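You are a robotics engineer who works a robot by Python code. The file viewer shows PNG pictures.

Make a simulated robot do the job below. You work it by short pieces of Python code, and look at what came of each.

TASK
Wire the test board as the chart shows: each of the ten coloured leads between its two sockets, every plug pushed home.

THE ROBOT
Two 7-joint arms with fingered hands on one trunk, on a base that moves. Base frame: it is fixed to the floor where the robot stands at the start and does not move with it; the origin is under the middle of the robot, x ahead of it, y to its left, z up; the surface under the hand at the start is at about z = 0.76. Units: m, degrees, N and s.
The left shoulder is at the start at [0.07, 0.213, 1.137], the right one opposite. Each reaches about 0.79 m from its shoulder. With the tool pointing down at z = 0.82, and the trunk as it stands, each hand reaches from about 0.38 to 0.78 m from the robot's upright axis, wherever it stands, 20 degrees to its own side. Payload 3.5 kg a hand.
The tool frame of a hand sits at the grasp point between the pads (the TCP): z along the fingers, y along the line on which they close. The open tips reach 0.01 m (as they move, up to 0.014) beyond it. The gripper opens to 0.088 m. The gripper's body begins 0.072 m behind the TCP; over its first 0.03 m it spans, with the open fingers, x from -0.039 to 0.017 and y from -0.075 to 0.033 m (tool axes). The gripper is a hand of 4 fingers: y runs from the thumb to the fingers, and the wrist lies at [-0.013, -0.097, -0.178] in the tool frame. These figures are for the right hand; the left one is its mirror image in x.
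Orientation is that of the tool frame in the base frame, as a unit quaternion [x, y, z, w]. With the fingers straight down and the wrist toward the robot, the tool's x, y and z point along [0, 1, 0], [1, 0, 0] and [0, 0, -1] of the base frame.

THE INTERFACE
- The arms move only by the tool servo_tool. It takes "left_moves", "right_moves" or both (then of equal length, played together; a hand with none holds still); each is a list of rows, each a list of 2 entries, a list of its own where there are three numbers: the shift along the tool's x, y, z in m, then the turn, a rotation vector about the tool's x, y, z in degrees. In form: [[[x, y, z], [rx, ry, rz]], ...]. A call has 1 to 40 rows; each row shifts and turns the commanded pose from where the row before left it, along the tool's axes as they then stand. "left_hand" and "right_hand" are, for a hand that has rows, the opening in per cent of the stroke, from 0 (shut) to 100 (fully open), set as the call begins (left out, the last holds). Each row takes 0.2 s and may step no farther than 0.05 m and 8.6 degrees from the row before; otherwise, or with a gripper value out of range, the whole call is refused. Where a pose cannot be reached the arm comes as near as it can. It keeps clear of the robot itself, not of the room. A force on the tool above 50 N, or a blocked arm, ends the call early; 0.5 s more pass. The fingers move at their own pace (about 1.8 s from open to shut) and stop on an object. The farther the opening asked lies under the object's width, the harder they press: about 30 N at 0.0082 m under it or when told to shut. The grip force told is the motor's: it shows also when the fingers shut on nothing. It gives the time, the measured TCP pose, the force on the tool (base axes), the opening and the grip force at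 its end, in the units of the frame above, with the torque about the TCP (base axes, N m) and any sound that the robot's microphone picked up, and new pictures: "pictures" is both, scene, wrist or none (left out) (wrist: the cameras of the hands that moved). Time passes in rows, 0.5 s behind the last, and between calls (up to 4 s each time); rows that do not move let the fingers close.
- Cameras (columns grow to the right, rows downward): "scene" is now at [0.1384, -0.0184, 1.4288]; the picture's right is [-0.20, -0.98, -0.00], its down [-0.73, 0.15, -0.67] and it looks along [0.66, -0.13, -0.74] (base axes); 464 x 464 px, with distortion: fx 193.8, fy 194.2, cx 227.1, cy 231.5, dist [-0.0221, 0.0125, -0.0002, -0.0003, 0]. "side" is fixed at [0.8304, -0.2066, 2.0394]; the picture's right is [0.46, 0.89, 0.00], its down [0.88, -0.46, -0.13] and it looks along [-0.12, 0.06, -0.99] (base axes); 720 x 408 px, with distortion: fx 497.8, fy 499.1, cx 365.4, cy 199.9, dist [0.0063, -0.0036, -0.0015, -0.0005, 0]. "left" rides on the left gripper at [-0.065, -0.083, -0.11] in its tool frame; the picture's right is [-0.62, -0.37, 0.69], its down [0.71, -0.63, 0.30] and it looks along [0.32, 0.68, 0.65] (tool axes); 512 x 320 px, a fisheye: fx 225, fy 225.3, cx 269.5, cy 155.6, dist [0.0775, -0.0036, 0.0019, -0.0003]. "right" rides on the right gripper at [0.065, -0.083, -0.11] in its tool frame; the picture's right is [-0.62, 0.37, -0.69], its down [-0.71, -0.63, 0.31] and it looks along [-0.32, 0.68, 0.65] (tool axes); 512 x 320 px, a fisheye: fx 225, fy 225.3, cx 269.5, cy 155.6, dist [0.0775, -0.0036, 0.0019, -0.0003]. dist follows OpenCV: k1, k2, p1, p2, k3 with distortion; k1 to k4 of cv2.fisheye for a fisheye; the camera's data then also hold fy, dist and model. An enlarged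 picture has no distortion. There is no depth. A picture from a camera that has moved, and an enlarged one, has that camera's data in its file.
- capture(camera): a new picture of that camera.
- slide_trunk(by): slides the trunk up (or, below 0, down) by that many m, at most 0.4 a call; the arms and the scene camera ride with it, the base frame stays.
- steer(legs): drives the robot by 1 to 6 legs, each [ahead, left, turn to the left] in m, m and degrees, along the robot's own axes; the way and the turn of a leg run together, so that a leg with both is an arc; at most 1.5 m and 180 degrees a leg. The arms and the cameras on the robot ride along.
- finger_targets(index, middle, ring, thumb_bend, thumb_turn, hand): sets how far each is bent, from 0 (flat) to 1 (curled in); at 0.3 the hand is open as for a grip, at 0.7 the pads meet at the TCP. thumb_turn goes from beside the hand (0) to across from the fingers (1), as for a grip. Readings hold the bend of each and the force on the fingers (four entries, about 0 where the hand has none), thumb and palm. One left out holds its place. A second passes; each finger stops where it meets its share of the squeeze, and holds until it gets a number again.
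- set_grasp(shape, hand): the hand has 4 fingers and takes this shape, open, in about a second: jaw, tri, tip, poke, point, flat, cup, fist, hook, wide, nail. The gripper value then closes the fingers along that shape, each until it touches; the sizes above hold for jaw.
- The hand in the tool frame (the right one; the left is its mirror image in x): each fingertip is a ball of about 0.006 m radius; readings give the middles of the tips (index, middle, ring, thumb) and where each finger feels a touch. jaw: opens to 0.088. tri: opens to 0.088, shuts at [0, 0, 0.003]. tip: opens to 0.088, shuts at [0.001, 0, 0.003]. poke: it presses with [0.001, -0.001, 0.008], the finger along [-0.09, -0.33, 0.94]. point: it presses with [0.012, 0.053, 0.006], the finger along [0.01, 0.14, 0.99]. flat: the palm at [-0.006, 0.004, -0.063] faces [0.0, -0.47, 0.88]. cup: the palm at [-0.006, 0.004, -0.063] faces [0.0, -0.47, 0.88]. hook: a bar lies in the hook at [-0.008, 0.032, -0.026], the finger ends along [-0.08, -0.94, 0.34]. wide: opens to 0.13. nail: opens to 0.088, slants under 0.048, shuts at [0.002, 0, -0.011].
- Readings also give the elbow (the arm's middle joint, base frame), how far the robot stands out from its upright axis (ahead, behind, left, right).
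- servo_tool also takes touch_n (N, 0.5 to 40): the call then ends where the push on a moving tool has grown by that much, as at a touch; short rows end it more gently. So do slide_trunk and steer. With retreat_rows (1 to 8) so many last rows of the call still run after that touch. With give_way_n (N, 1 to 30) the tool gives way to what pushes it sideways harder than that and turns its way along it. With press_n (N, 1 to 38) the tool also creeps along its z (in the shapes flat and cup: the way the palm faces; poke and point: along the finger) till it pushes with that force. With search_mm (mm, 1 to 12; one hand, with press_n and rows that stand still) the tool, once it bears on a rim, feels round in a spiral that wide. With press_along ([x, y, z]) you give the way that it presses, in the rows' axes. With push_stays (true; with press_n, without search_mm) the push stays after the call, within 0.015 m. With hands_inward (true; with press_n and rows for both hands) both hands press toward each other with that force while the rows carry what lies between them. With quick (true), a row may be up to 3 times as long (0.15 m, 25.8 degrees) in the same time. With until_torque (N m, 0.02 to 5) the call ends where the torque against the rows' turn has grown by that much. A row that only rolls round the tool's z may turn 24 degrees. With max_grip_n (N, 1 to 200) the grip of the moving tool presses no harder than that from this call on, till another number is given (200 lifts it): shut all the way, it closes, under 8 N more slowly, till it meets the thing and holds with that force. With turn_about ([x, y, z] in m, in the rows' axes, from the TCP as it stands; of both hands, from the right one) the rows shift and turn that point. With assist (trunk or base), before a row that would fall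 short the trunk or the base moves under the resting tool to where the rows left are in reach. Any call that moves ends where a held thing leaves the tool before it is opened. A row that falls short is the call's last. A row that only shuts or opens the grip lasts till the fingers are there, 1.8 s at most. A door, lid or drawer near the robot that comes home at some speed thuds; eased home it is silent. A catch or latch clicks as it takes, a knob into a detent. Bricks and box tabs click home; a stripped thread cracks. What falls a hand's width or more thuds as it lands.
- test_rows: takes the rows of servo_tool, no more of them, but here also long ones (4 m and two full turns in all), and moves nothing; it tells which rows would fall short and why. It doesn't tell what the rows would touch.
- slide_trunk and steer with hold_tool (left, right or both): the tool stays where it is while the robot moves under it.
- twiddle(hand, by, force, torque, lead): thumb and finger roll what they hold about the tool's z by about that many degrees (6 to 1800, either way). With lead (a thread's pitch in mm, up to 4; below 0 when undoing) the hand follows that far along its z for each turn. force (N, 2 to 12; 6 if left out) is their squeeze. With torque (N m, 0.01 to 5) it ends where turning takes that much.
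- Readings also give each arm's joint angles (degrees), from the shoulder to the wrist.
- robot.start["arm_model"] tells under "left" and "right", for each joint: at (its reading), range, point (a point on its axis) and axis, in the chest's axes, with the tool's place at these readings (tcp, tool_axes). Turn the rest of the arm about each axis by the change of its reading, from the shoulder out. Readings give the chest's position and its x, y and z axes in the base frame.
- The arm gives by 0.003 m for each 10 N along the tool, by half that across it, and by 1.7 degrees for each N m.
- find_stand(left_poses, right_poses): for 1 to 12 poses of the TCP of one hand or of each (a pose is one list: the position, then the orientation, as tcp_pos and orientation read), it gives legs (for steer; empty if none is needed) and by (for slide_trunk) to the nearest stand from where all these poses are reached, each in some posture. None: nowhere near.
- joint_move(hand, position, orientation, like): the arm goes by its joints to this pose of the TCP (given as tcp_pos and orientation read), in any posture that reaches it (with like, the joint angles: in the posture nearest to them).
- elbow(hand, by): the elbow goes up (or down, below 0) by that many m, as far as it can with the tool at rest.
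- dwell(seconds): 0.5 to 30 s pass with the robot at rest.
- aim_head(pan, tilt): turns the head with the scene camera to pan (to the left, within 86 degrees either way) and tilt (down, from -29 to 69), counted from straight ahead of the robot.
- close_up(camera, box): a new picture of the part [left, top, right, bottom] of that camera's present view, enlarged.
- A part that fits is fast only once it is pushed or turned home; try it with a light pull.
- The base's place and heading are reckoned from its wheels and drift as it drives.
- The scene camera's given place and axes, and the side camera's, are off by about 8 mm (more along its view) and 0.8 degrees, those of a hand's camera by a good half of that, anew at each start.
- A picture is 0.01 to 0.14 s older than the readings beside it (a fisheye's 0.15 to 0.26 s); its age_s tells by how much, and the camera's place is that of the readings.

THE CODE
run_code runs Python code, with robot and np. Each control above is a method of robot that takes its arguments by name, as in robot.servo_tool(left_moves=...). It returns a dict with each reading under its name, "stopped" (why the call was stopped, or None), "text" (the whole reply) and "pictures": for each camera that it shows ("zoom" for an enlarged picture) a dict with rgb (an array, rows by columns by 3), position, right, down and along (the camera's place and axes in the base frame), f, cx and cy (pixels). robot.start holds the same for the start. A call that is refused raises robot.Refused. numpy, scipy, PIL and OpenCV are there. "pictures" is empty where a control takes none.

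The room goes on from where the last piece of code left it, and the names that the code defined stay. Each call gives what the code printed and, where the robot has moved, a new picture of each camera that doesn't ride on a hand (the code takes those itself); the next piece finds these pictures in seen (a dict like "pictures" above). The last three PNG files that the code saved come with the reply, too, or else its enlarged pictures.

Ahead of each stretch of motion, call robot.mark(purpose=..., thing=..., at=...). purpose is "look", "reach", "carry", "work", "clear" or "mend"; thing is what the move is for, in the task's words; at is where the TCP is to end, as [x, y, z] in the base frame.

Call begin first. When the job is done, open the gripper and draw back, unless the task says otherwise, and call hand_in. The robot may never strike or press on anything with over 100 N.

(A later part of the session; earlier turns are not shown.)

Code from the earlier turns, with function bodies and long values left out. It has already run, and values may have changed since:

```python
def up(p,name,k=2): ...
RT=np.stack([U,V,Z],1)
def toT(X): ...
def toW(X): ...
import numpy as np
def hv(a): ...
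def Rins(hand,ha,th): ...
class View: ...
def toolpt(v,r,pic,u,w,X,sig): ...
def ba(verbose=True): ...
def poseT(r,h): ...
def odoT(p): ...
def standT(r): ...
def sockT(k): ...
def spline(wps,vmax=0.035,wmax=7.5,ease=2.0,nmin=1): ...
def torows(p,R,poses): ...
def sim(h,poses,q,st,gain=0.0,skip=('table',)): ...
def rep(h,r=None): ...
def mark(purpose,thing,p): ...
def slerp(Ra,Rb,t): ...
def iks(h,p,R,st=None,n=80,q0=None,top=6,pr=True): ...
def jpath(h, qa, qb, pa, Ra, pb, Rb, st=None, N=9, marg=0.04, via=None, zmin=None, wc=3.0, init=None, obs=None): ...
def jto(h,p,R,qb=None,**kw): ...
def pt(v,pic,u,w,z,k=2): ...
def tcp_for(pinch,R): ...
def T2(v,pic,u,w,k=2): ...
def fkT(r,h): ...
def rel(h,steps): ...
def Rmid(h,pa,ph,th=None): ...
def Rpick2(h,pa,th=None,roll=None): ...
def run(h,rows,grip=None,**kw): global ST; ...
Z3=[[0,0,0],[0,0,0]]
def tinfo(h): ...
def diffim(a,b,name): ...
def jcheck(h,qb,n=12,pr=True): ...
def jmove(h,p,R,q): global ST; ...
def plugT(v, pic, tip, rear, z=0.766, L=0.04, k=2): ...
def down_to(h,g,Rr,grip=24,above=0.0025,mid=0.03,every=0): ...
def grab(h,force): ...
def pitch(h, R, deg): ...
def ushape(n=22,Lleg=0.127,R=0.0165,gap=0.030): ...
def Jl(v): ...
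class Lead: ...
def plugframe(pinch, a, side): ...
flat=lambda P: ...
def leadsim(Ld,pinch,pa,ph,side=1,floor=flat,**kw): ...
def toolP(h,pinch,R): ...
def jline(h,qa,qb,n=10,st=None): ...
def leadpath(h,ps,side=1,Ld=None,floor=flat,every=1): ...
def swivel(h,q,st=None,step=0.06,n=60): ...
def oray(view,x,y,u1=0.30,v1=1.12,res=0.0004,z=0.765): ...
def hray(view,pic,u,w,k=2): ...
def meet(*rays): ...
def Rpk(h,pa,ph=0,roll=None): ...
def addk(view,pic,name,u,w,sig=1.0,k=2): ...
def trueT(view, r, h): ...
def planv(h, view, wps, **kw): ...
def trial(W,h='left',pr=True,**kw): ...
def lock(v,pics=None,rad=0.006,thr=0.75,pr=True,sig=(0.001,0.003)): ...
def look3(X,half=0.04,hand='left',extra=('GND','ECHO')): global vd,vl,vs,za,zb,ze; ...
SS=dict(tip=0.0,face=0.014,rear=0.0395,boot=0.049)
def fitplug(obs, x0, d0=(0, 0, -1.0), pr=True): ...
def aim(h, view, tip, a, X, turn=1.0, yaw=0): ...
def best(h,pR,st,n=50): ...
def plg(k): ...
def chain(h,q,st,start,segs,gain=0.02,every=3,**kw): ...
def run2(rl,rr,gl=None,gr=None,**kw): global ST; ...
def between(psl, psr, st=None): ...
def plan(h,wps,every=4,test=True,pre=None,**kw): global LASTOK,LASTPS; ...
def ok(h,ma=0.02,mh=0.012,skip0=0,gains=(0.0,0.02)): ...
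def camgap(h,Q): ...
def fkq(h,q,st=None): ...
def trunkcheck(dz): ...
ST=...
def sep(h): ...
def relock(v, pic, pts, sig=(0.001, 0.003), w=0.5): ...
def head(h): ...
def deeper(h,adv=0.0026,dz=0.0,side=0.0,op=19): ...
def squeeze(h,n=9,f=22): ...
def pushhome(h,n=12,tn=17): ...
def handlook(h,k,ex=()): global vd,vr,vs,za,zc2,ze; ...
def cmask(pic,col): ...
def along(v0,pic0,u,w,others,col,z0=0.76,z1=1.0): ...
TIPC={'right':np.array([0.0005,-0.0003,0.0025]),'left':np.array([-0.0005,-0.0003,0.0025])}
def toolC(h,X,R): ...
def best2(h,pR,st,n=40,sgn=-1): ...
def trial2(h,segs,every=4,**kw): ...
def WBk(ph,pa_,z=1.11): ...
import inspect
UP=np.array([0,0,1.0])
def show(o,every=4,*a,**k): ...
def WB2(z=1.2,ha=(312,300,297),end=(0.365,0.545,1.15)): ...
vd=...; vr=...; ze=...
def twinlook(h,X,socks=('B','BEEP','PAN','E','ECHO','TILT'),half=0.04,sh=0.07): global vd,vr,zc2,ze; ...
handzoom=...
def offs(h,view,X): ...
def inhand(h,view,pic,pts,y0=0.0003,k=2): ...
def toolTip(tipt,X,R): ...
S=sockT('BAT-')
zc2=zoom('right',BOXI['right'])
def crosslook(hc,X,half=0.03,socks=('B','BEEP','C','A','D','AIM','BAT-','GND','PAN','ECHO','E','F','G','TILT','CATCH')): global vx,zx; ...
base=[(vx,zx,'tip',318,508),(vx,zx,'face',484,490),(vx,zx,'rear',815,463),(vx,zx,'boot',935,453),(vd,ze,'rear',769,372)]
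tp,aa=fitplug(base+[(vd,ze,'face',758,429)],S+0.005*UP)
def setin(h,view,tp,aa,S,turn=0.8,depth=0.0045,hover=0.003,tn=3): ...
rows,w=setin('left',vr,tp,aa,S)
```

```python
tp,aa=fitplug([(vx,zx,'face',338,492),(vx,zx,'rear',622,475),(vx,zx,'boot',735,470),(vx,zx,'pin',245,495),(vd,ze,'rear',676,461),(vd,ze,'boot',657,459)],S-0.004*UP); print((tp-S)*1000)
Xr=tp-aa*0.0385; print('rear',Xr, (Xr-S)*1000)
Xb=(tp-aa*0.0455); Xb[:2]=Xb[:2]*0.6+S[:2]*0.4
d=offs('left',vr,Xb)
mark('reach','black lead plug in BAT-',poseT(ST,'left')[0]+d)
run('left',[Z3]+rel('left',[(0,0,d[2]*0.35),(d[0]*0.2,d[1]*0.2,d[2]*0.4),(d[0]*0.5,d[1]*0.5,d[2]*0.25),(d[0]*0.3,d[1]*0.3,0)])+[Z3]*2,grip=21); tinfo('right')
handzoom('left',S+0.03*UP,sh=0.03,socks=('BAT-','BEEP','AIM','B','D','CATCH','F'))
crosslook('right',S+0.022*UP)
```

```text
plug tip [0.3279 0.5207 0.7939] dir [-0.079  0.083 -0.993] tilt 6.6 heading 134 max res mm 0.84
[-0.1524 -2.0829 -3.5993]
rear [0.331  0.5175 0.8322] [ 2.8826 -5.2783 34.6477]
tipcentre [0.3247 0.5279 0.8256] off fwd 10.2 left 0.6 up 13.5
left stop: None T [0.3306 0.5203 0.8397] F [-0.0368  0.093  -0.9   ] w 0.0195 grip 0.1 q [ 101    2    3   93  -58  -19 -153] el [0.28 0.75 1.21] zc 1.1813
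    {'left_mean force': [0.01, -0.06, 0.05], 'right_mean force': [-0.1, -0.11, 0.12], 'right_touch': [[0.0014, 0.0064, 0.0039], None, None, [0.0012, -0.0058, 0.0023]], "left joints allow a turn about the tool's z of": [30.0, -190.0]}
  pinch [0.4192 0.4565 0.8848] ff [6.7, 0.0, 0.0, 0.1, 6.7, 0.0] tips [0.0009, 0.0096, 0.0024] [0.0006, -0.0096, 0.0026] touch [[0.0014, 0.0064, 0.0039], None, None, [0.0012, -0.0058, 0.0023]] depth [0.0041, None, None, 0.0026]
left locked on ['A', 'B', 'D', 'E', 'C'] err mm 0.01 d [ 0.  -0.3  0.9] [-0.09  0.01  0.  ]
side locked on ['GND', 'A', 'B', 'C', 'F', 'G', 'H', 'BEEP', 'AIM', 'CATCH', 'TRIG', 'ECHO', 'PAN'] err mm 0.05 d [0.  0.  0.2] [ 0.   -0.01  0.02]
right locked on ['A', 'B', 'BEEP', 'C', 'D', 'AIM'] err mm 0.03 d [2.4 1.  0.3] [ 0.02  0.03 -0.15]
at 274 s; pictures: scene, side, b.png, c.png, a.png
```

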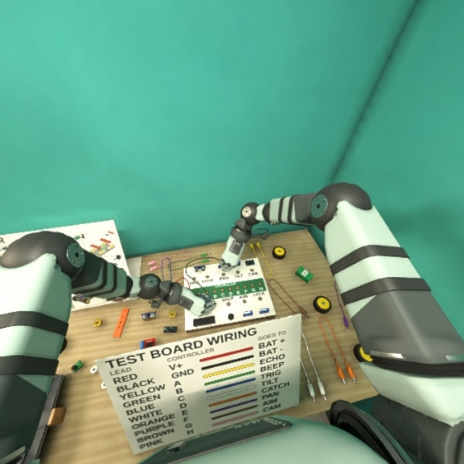

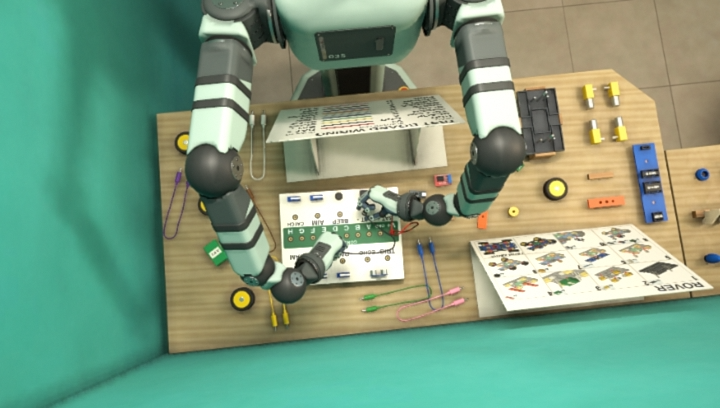

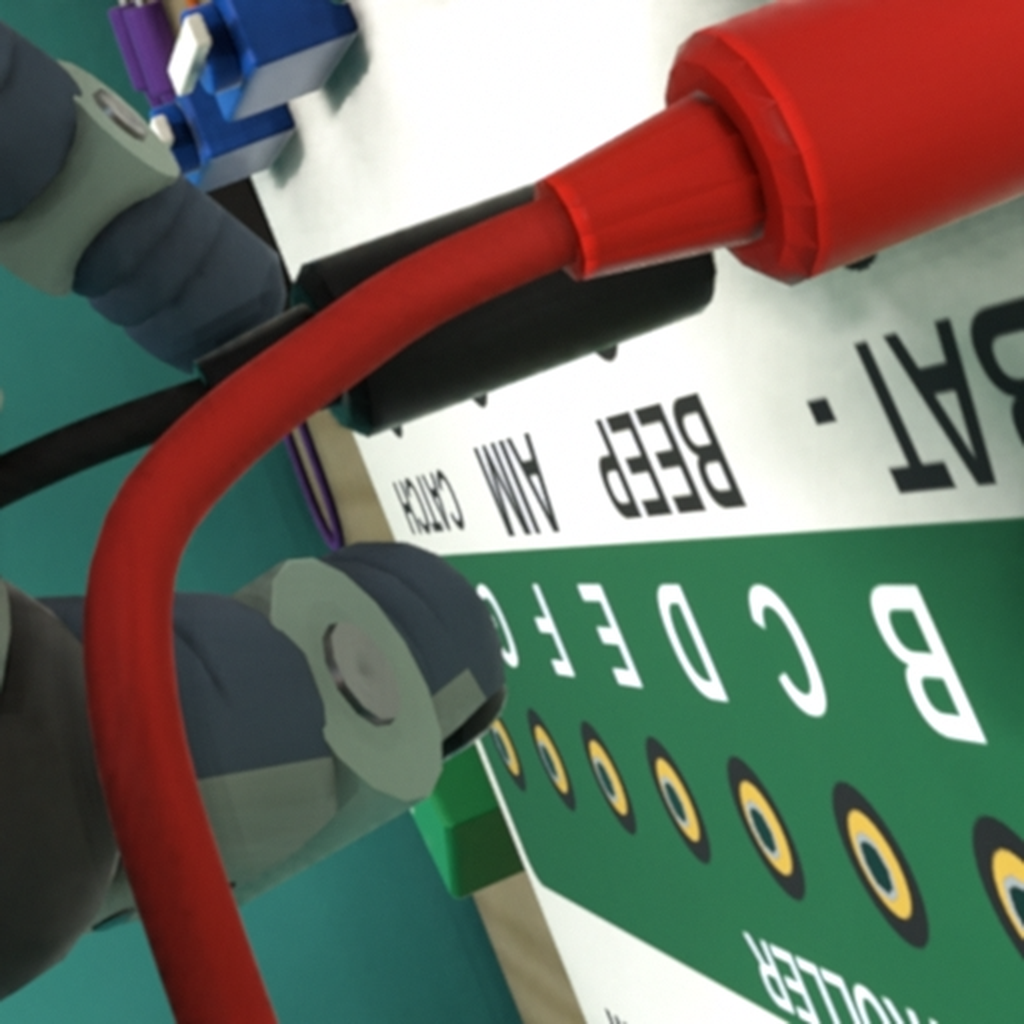

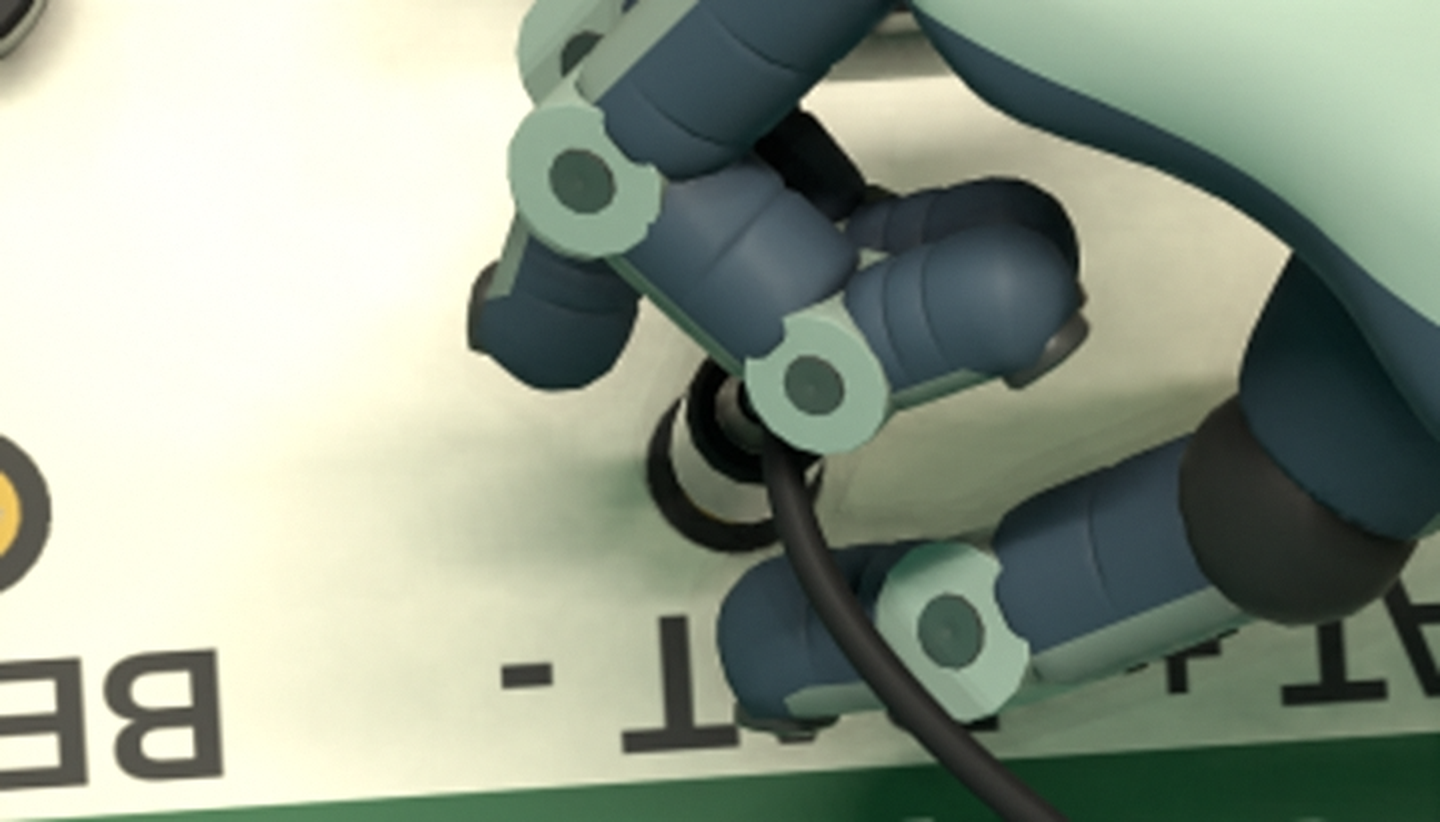

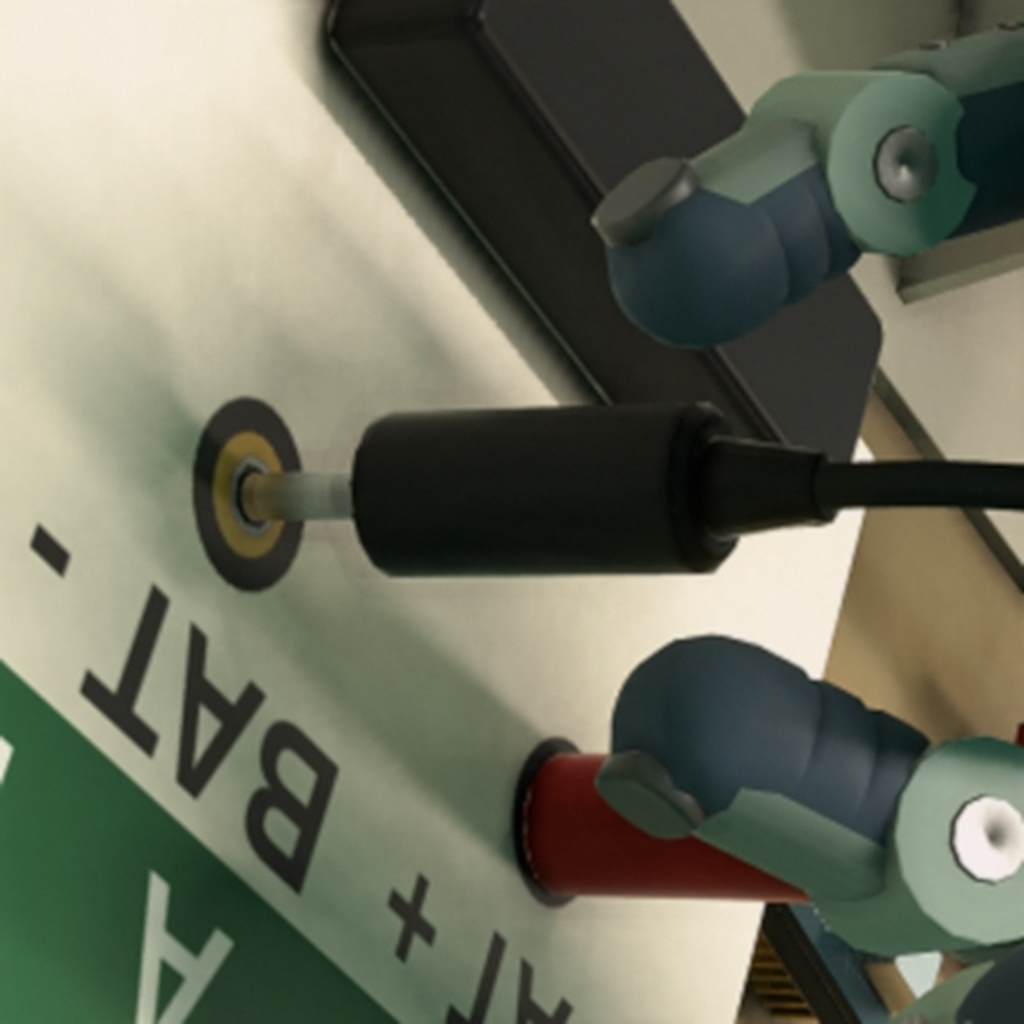

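```python
tp,aa=fitplug([(vx,zx,'face',378,494),(vx,zx,'rear',708,487),(vx,zx,'boot',826,486),(vx,zx,'pin',245,497),(vd,ze,'rear',757,412),(vr,zc2,'rear',325,355),(vr,zc2,'boot',205,385)],S-0.004*UP); print((tp-S)*1000)
Xb=(tp-aa*0.0455); print((Xb-S)*1000)
d=offs('left',vr,Xb)
print((pt(vd,ze,557,315,Xb[2])+pt(vd,ze,790,630,Xb[2]))/2)
```

```text
plug tip [0.3294 0.5184 0.7965] dir [ 0.045 -0.16  -0.986] tilt 9.6 heading -74 max res mm 0.76
[ 1.2944 -4.3862 -1.02  ]
[-0.7394  2.9108 43.845 ]
tipcentre [0.3317 0.5188 0.8389] off fwd -8.2 left -0.6 up 2.5
[0.3329 0.5176 0.8414]
at 274 s; pictures: none, as the robot has not moved
```

```python
from scipy.optimize import least_squares as _lsq
def fitin(obs,S,pr=True):
    Rr=[]
    for v,pic,k,u,w in obs:
        o,dd=hray(v,pic,u,w); Rr.append((toT(o),RT.T@dd,k))
    def mk(x):
        a=np.array([x[1],x[2],-1.0]); a/=np.linalg.norm(a); return S+np.array([x[3],x[4],0])+a*x[0],a
    def f(x):
        t,a=mk(x); r=[]
        for o,dd,k in Rr:
            dd=dd/np.linalg.norm(dd)
            if k in SS: r+=list(np.cross(t-a*SS[k]-o,dd))
            else:
                n=np.cross(a,dd); n/=np.linalg.norm(n); r.append(abs((t-o)@n)-(0.0058 if k=='sil' else 0))
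        return np.r_[r,x[3]*1.0,x[4]*1.0]
    s=_lsq(f,[0.004,0,0,0,0],x_scale=[.001,.05,.05,.001,.001]); t,a=mk(s.x)
    if pr: print('depth %.1f mm tilt %.1f top leans to %.0f  mouth off'%(s.x[0]*1000,np.degrees(np.arccos(-a[2])),np.degrees(np.arctan2(-a[1],-a[0]))),np.round(s.x[3:]*1000,1),'res %.2f'%(1000*abs(s.fun).max()))
    return t,a
tp,aa=fitin([(vx,zx,'face',378,494),(vx,zx,'rear',708,487),(vx,zx,'boot',826,486),(vd,ze,'rear',757,412),(vr,zc2,'rear',325,355),(vr,zc2,'boot',205,385)],S)
Xb=(tp-aa*0.0455); print((Xb-S)*1000); d=offs('left',vr,Xb)
```

```text
depth 1.7 mm tilt 3.6 top leans to 111  mouth off [ 0.3 -0.3] res 0.69
[-0.6661  2.3134 43.6765]
tipcentre [0.3317 0.5188 0.8389] off fwd -7.7 left -0.8 up 2.3
at 274 s; pictures: none, as the robot has not moved
```

```python
d2=d+hv(300)*0.0004+0.0005*UP
run('left',rel('left',[tuple(d2*0.5),tuple(d2*0.5)])+[Z3]*2,grip=17)
handzoom('left',S+0.03*UP,sh=0.03,socks=('BAT-','BEEP','AIM','B','D','CATCH','F'))
crosslook('right',S+0.022*UP); d=offs('left',vr,Xb)
```

```text
left stop: None T [0.3246 0.5262 0.8421] F [ 0.9491  0.5909 -0.8   ] w 0.0137 grip 0.1 q [ 102    2    2   95  -59  -19 -154] el [0.28 0.76 1.22] zc 1.1813
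    {'left_mean force': [0.26, -0.08, 0.1], 'right_mean force': [0.3, -0.03, -0.65], 'right_touch': [[0.0007, 0.0064, 0.0029], None, None, [0.0017, -0.0044, 0.0027]], "left joints allow a turn about the tool's z of": [30.0, -190.0]}
left locked on ['A', 'B', 'C', 'D', 'E', 'F'] err mm 0.03 d [-0.2 -0.6  0.2] [-0.07  0.02  0.04]
side locked on ['GND', 'A', 'B', 'C', 'F', 'G', 'H', 'BEEP', 'AIM', 'CATCH', 'TRIG', 'ECHO', 'PAN'] err mm 0.05 d [0.  0.  0.2] [ 0.   -0.01  0.02]
right locked on ['A', 'B', 'BEEP', 'C', 'D', 'AIM'] err mm 0.03 d [2.4 1.2 0.3] [ 0.03  0.04 -0.15]
tipcentre [0.3258 0.5242 0.8405] off fwd -0.0 left 1.9 up 0.7
at 275 s; pictures: scene, side, b.png, c.png, a.png
```

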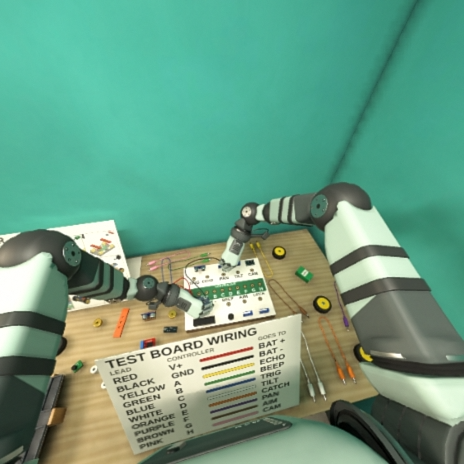

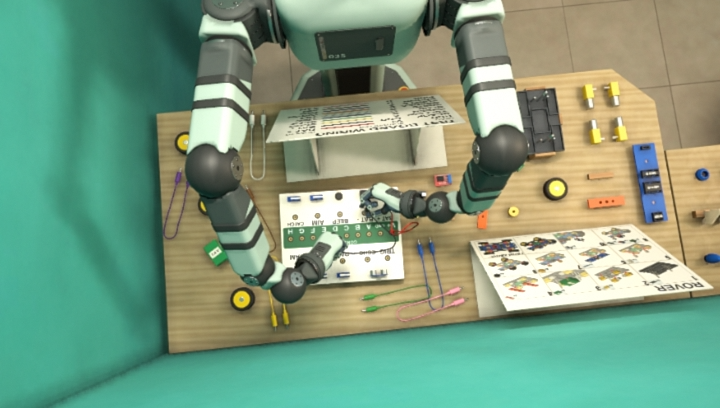

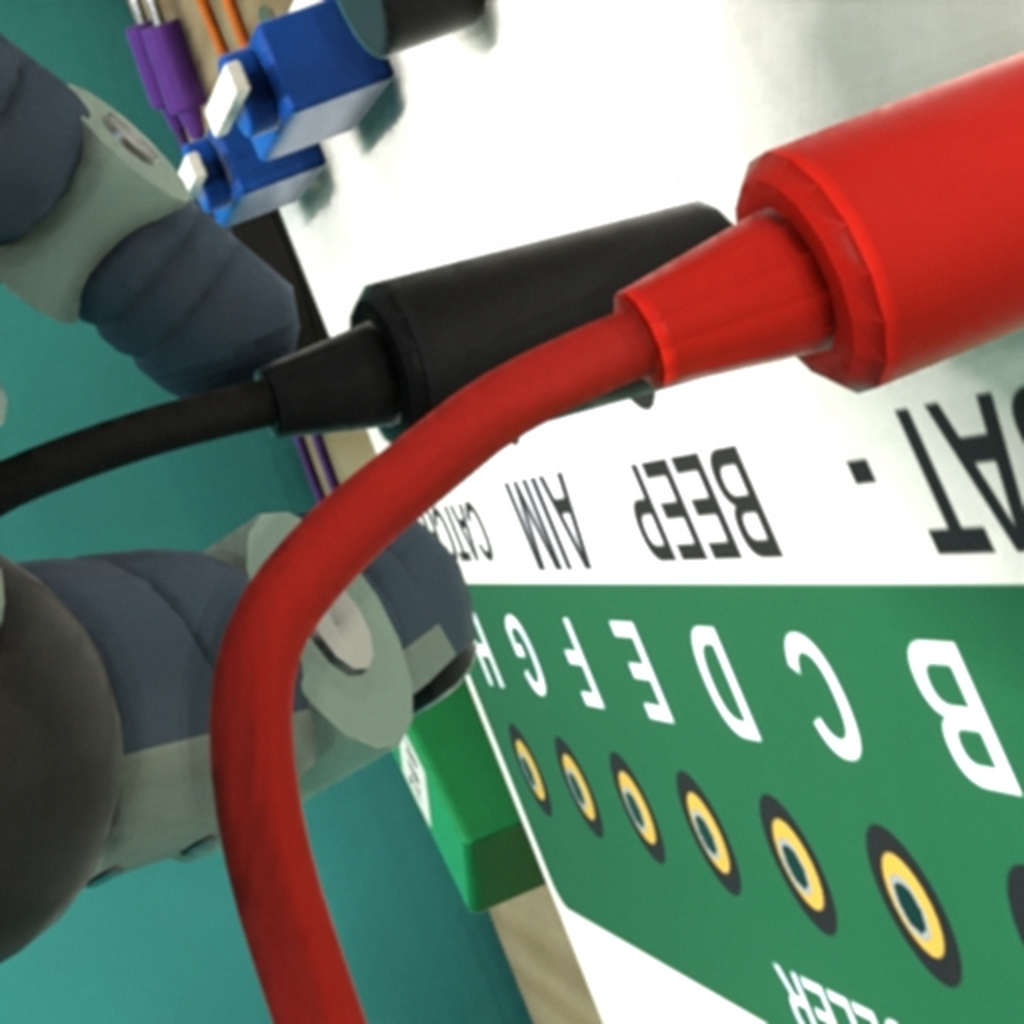

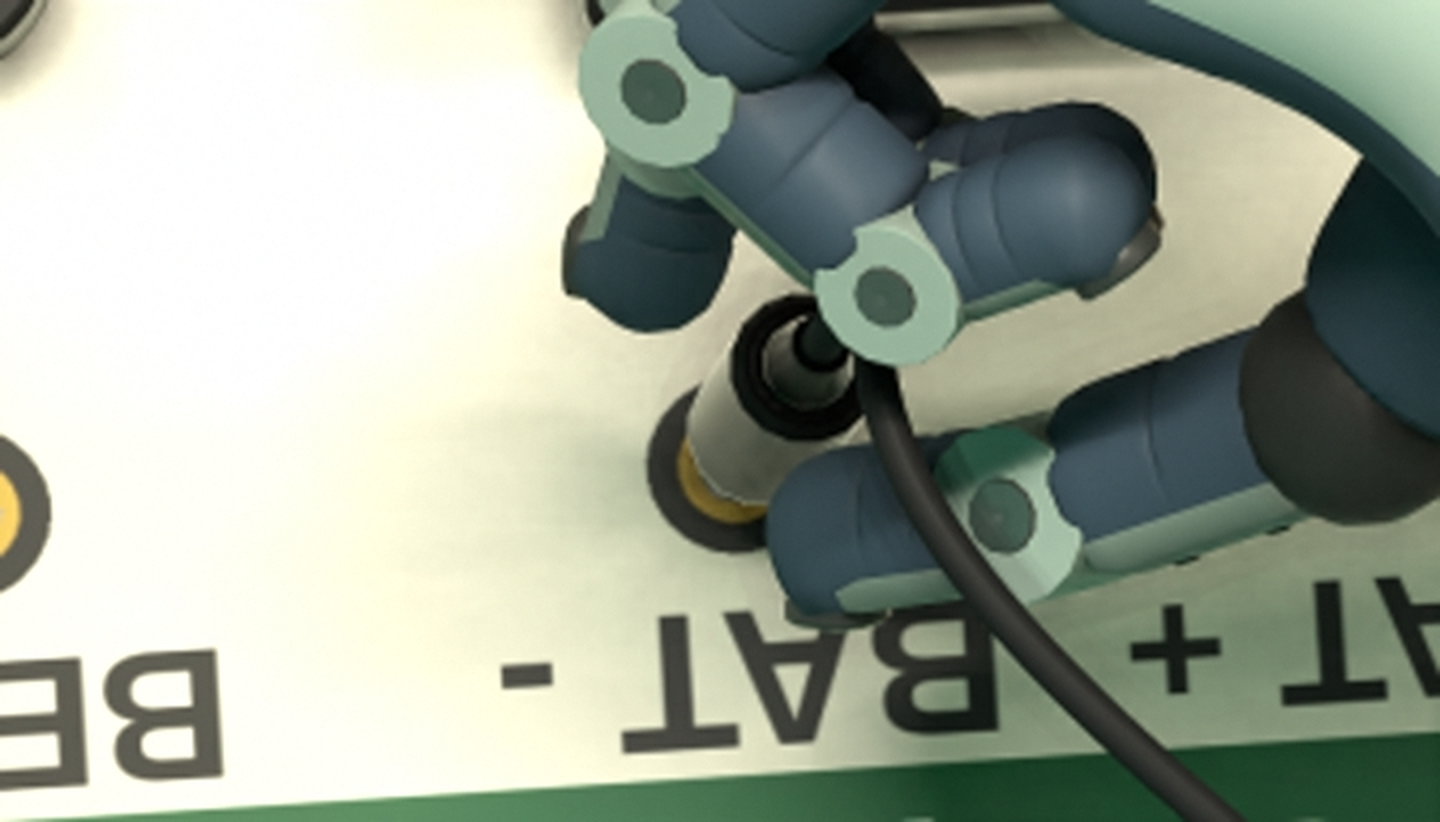

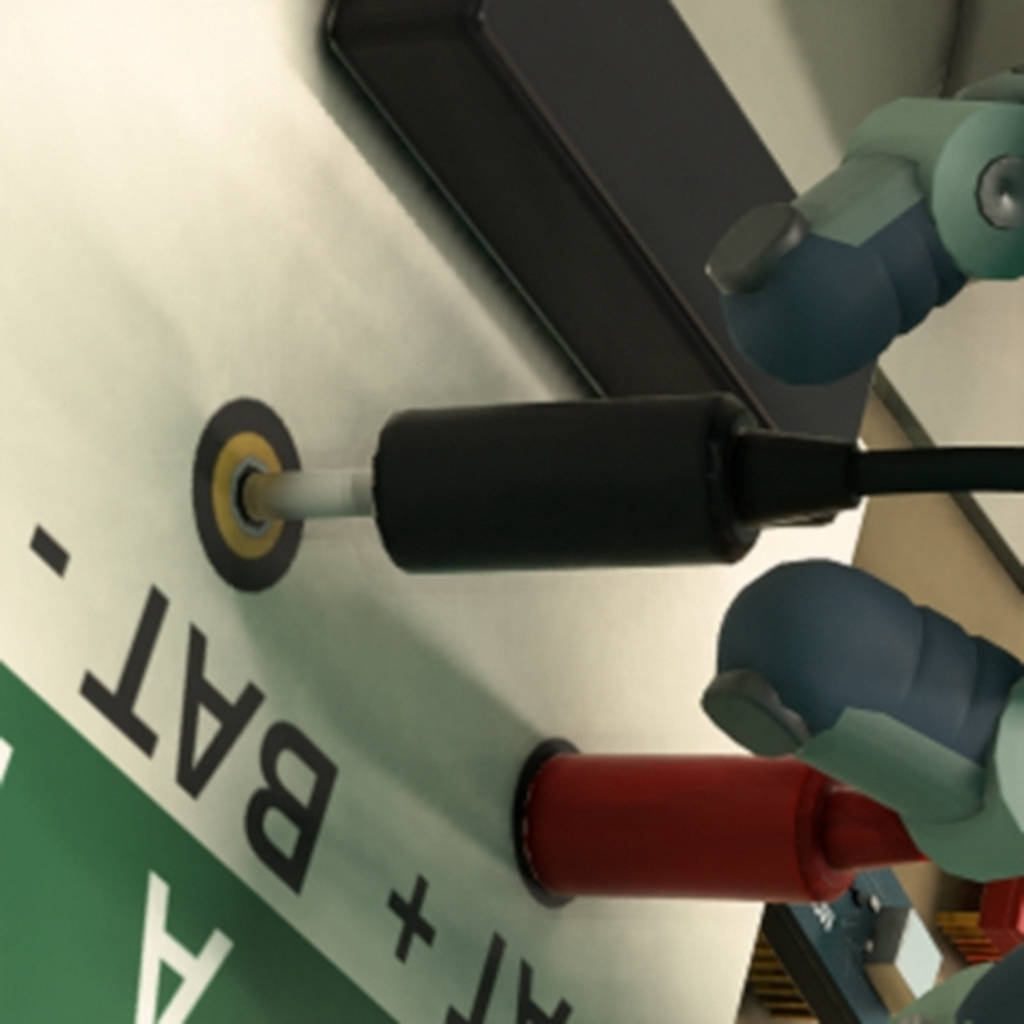

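```python
h='left'
p,R=poseT(ST,h); pt_,Rt=trueT(vr,ST,h); c=p+R@TIPC[h]; ct=pt_+Rt@TIPC[h]
print('theta',np.degrees(np.arccos(-R[2,2])),head(h))
tgt=c+(S+0.0435*UP-ct)
R2=Rins(h,head(h),np.degrees(np.arccos(-R[2,2]))-12)
rows=plan(h,[toolC(h,tgt,R2)],vmax=0.003,wmax=3.5,every=0)
if ok(h,0.02,0.0):
    mark('reach','black lead plug in BAT-',toolC(h,tgt,R2)[0])
    run(h,rows+[Z3]*2)
    handzoom('left',S+0.03*UP,sh=0.03,socks=('BAT-','BEEP','AIM','B','D','CATCH','F'))
    crosslook('right',S+0.022*UP)
```

```text
theta 50.256839865092125 -61.80126667308621
gain 0.0 arm 0.095 plugs @0 hand 0.014 plugs @0 maxerr 0.000 end q [ 107   -3    2   93  -52  -24 -143]
gain 0.02 arm 0.095 plugs @0 hand 0.014 plugs @0 maxerr 0.000 end q [ 107    3   10   94  -41  -27 -148]
6 rows: every row is in reach
left stop: None T [0.3278 0.5239 0.8437] F [-0.4455  0.0387  0.1   ] w 0.0134 grip 0.1 q [ 108   -4    2   94  -52  -22 -143] el [0.27 0.72 1.24] zc 1.1813
    {'left_mean force': [-0.02, 0.21, 0.14], 'right_mean force': [0.19, -0.03, 0.07], 'right_touch': [[0.0012, 0.0057, 0.0031], None, None, [0.0002, -0.0058, 0.0021]], "left joints allow a turn about the tool's z of": [30.0, -230.0]}
left locked on ['AIM', 'A', 'B', 'C', 'E', 'F', 'G', 'H'] err mm 0.02 d [ 0.5 -0.9  0.1] [-0.07  0.08  0.01]
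side locked on ['GND', 'A', 'B', 'C', 'F', 'G', 'H', 'BEEP', 'AIM', 'CATCH', 'TRIG', 'ECHO', 'PAN'] err mm 0.05 d [0.  0.  0.3] [ 0.   -0.01  0.02]
right locked on ['BEEP', 'B', 'A', 'C', 'D', 'AIM'] err mm 0.03 d [2.4 1.  0.3] [ 0.03  0.03 -0.16]
at 277 s; pictures: scene, side, b.png, c.png, a.png
```

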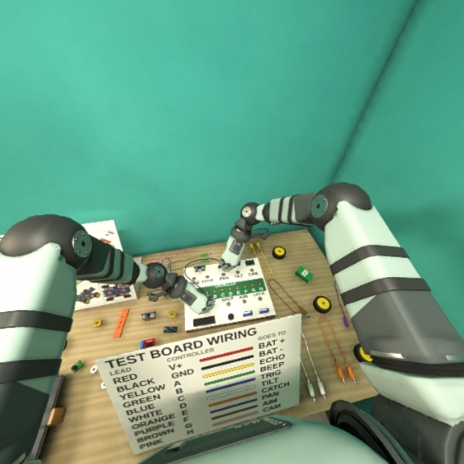

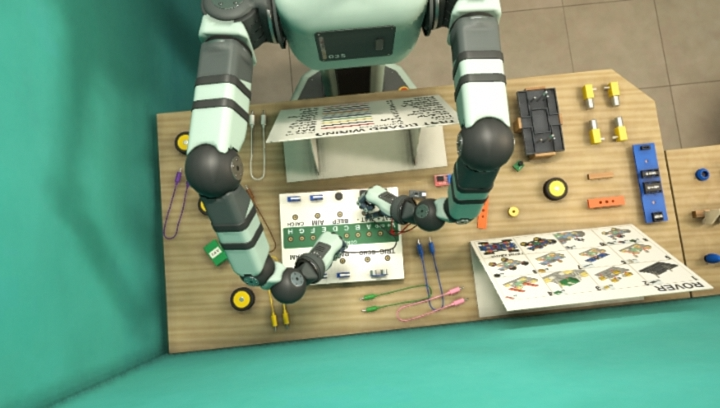

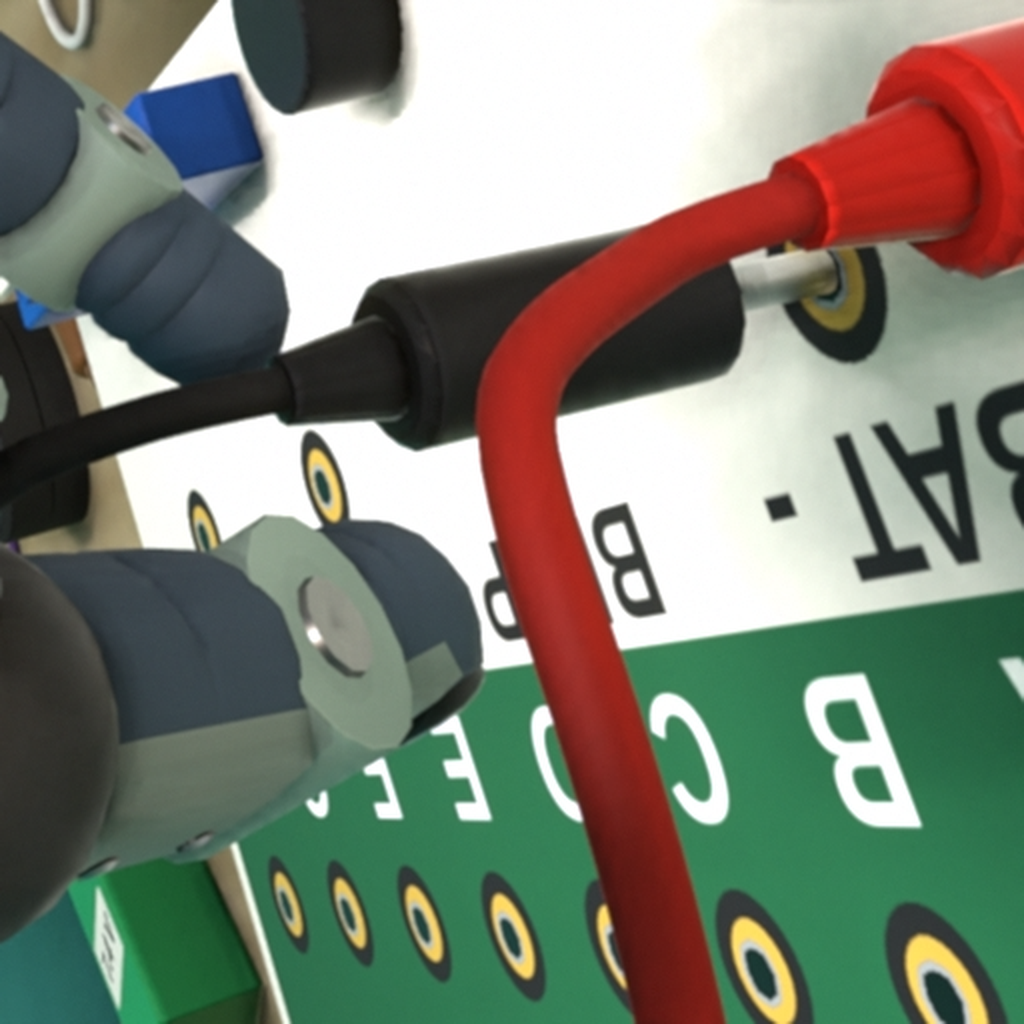

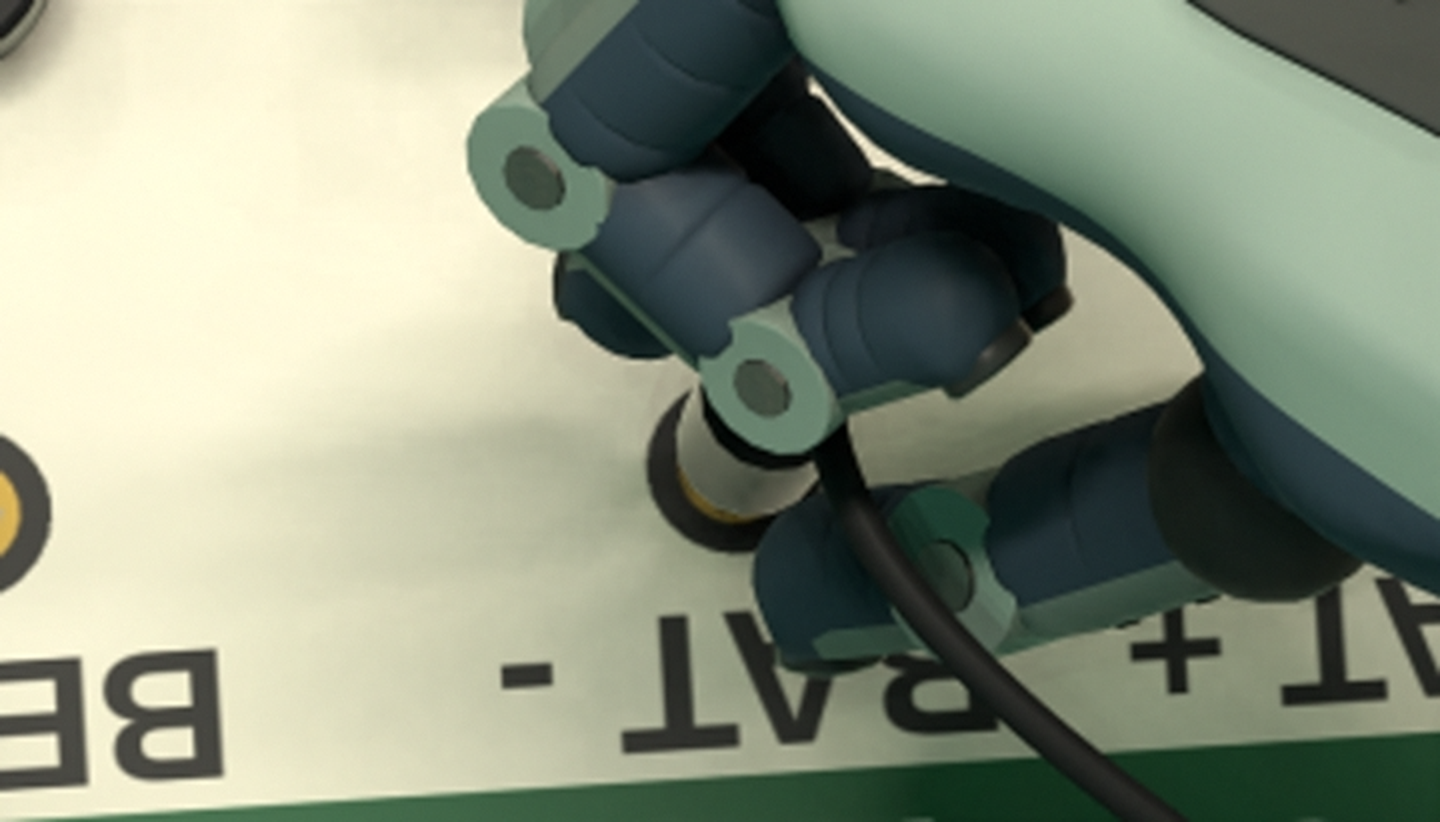

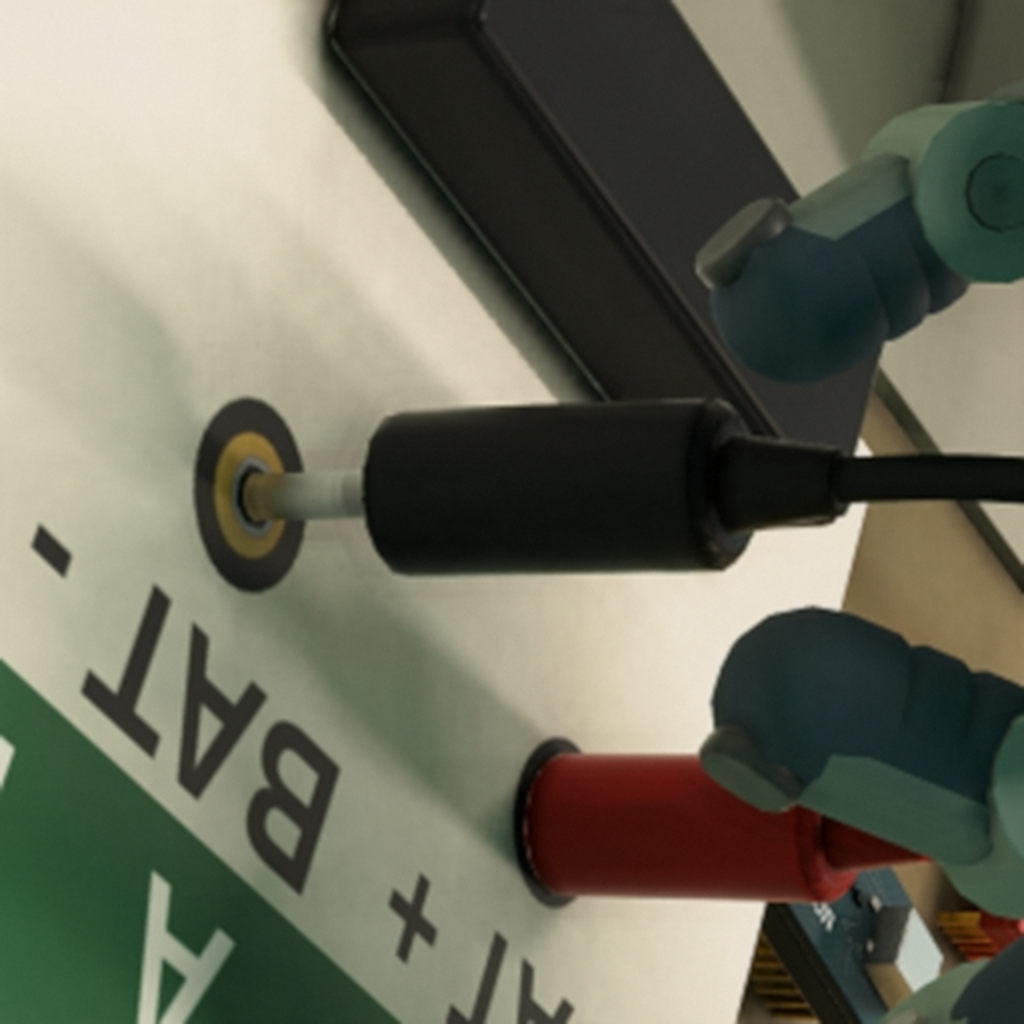

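```python
tp,aa=fitin([(vx,zx,'face',388,493),(vx,zx,'rear',722,484),(vx,zx,'boot',842,483),(vd,ze,'rear',773,396),(vr,zc2,'rear',395,364),(vr,zc2,'boot',283,390)],S)
Xb=(tp-aa*0.0455); print((Xb-S)*1000); d=offs('left',vr,Xb)
print((pt(vd,ze,640,282,Xb[2])+pt(vd,ze,828,578,Xb[2]))/2)
print(ST['left_fingertips'],ST['left_bend'])
vs=View('scene'); za=vs.zoomat(toW(np.array([0.38,0.54,0.86])),0.13); up(za,'a.png',2)
up(View('left').full,'b.png',2); up(View('right').full,'c.png',2)
```

```text
depth 1.6 mm tilt 5.9 top leans to 115  mouth off [ 0.2 -0.2] res 0.51
[-1.7391  3.9295 43.634 ]
tipcentre [0.3294 0.5223 0.8418] off fwd -5.4 left -0.6 up -0.7
[0.33   0.5226 0.8412]
[[0.0003, 0.0132, 0.0025], [0.0072, -0.0025, -0.0387], [0.0212, -0.0053, -0.0453], [0.0002, -0.0141, 0.0026]] [0.63, 0.93, 0.95, 0.65, 1.0]
at 277 s; pictures: a.png, b.png, c.png
```

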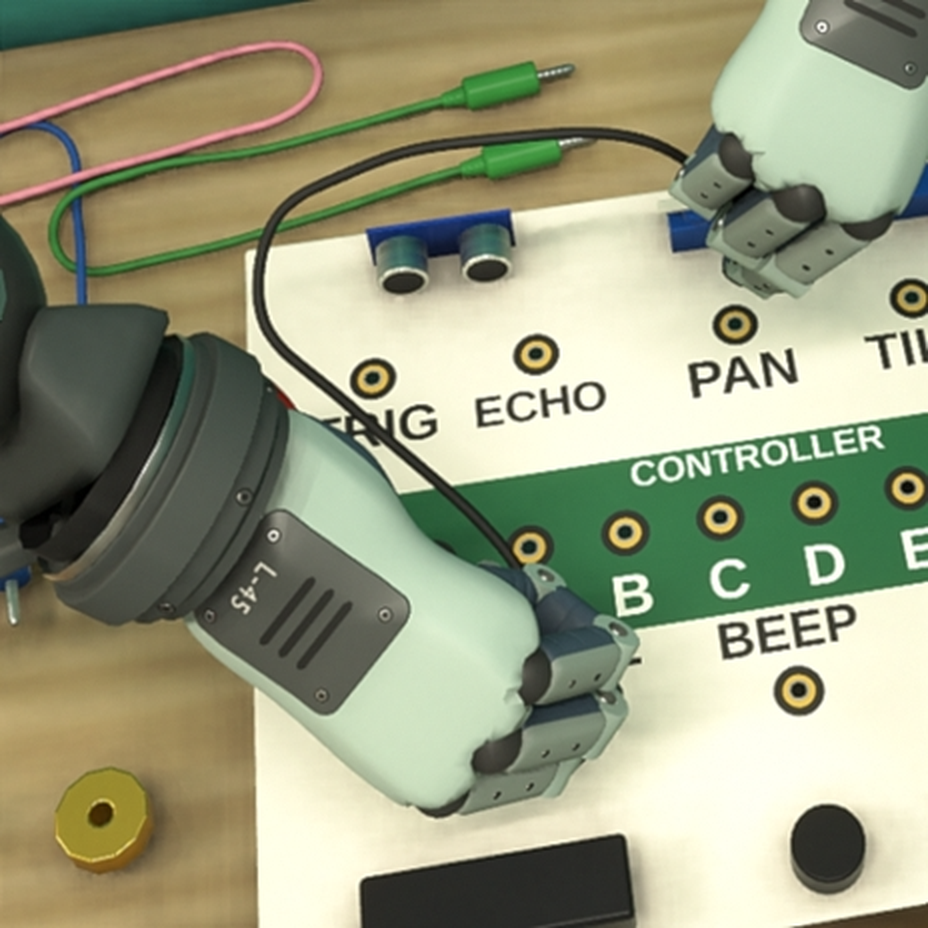

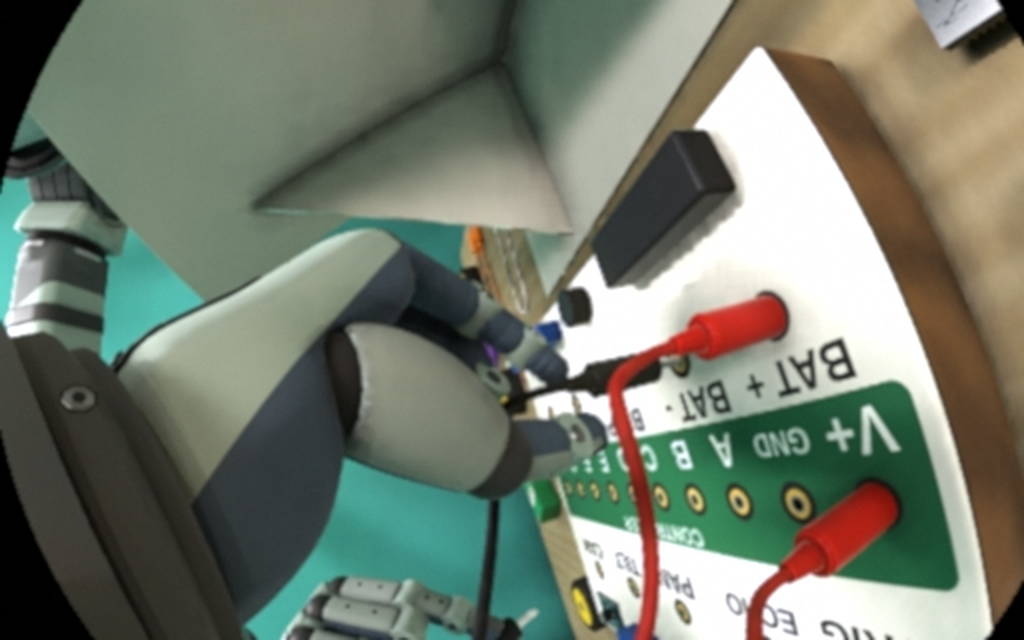

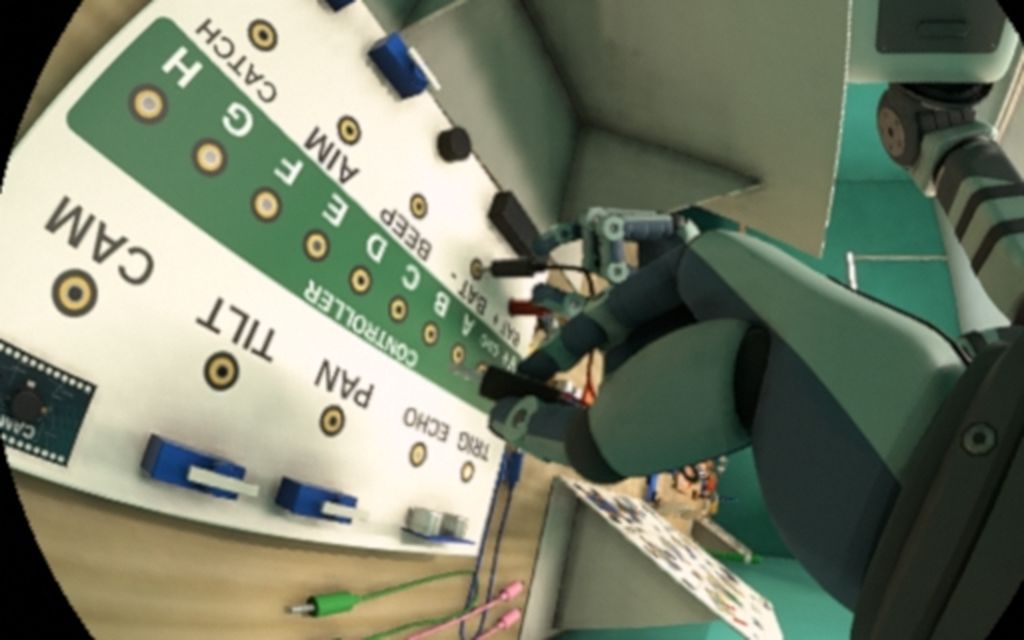

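```python
h='left'
mark('mend','black lead plug in BAT-',poseT(ST,h)[0]-0.013*UP)
b=-hv(298)*0.002
run(h,rel(h,[(0,0,-0.003),(b[0]*0.5,b[1]*0.5,-0.005),(b[0]*0.5,b[1]*0.5,-0.004),(0,0,-0.002)])+[Z3]*2)
handzoom('left',S+0.03*UP,sh=0.03,socks=('BAT-','BEEP','AIM','B','D','CATCH','F'))
crosslook('right',S+0.022*UP)
```

```text
left stop: None T [0.3281 0.525  0.8317] F [-0.8368 -0.3313  0.    ] w 0.0134 grip 0.1 q [ 106   -4    2   93  -52  -22 -144] el [0.27 0.73 1.23] zc 1.1813
    {'left_mean force': [0.25, -0.12, -0.22], 'right_mean force': [-0.15, -0.5, -0.08], 'right_touch': [[0.0008, 0.0062, 0.0032], None, None, [0.0004, -0.006, 0.0032]], "left joints allow a turn about the tool's z of": [30.0, -240.0]}
left locked on ['A', 'B', 'C', 'D', 'E'] err mm 0.01 d [-0.5 -0.6  0.2] [0.01 0.   0.03]
side locked on ['GND', 'A', 'B', 'C', 'F', 'G', 'H', 'BEEP', 'AIM', 'CATCH', 'TRIG', 'ECHO', 'PAN'] err mm 0.05 d [0.  0.  0.3] [ 0.   -0.01  0.02]
right locked on ['A', 'BEEP', 'B', 'C', 'D', 'AIM'] err mm 0.03 d [2.5 1.1 0.2] [ 0.03  0.04 -0.16]
at 278 s; pictures: scene, side, b.png, c.png, a.png
```

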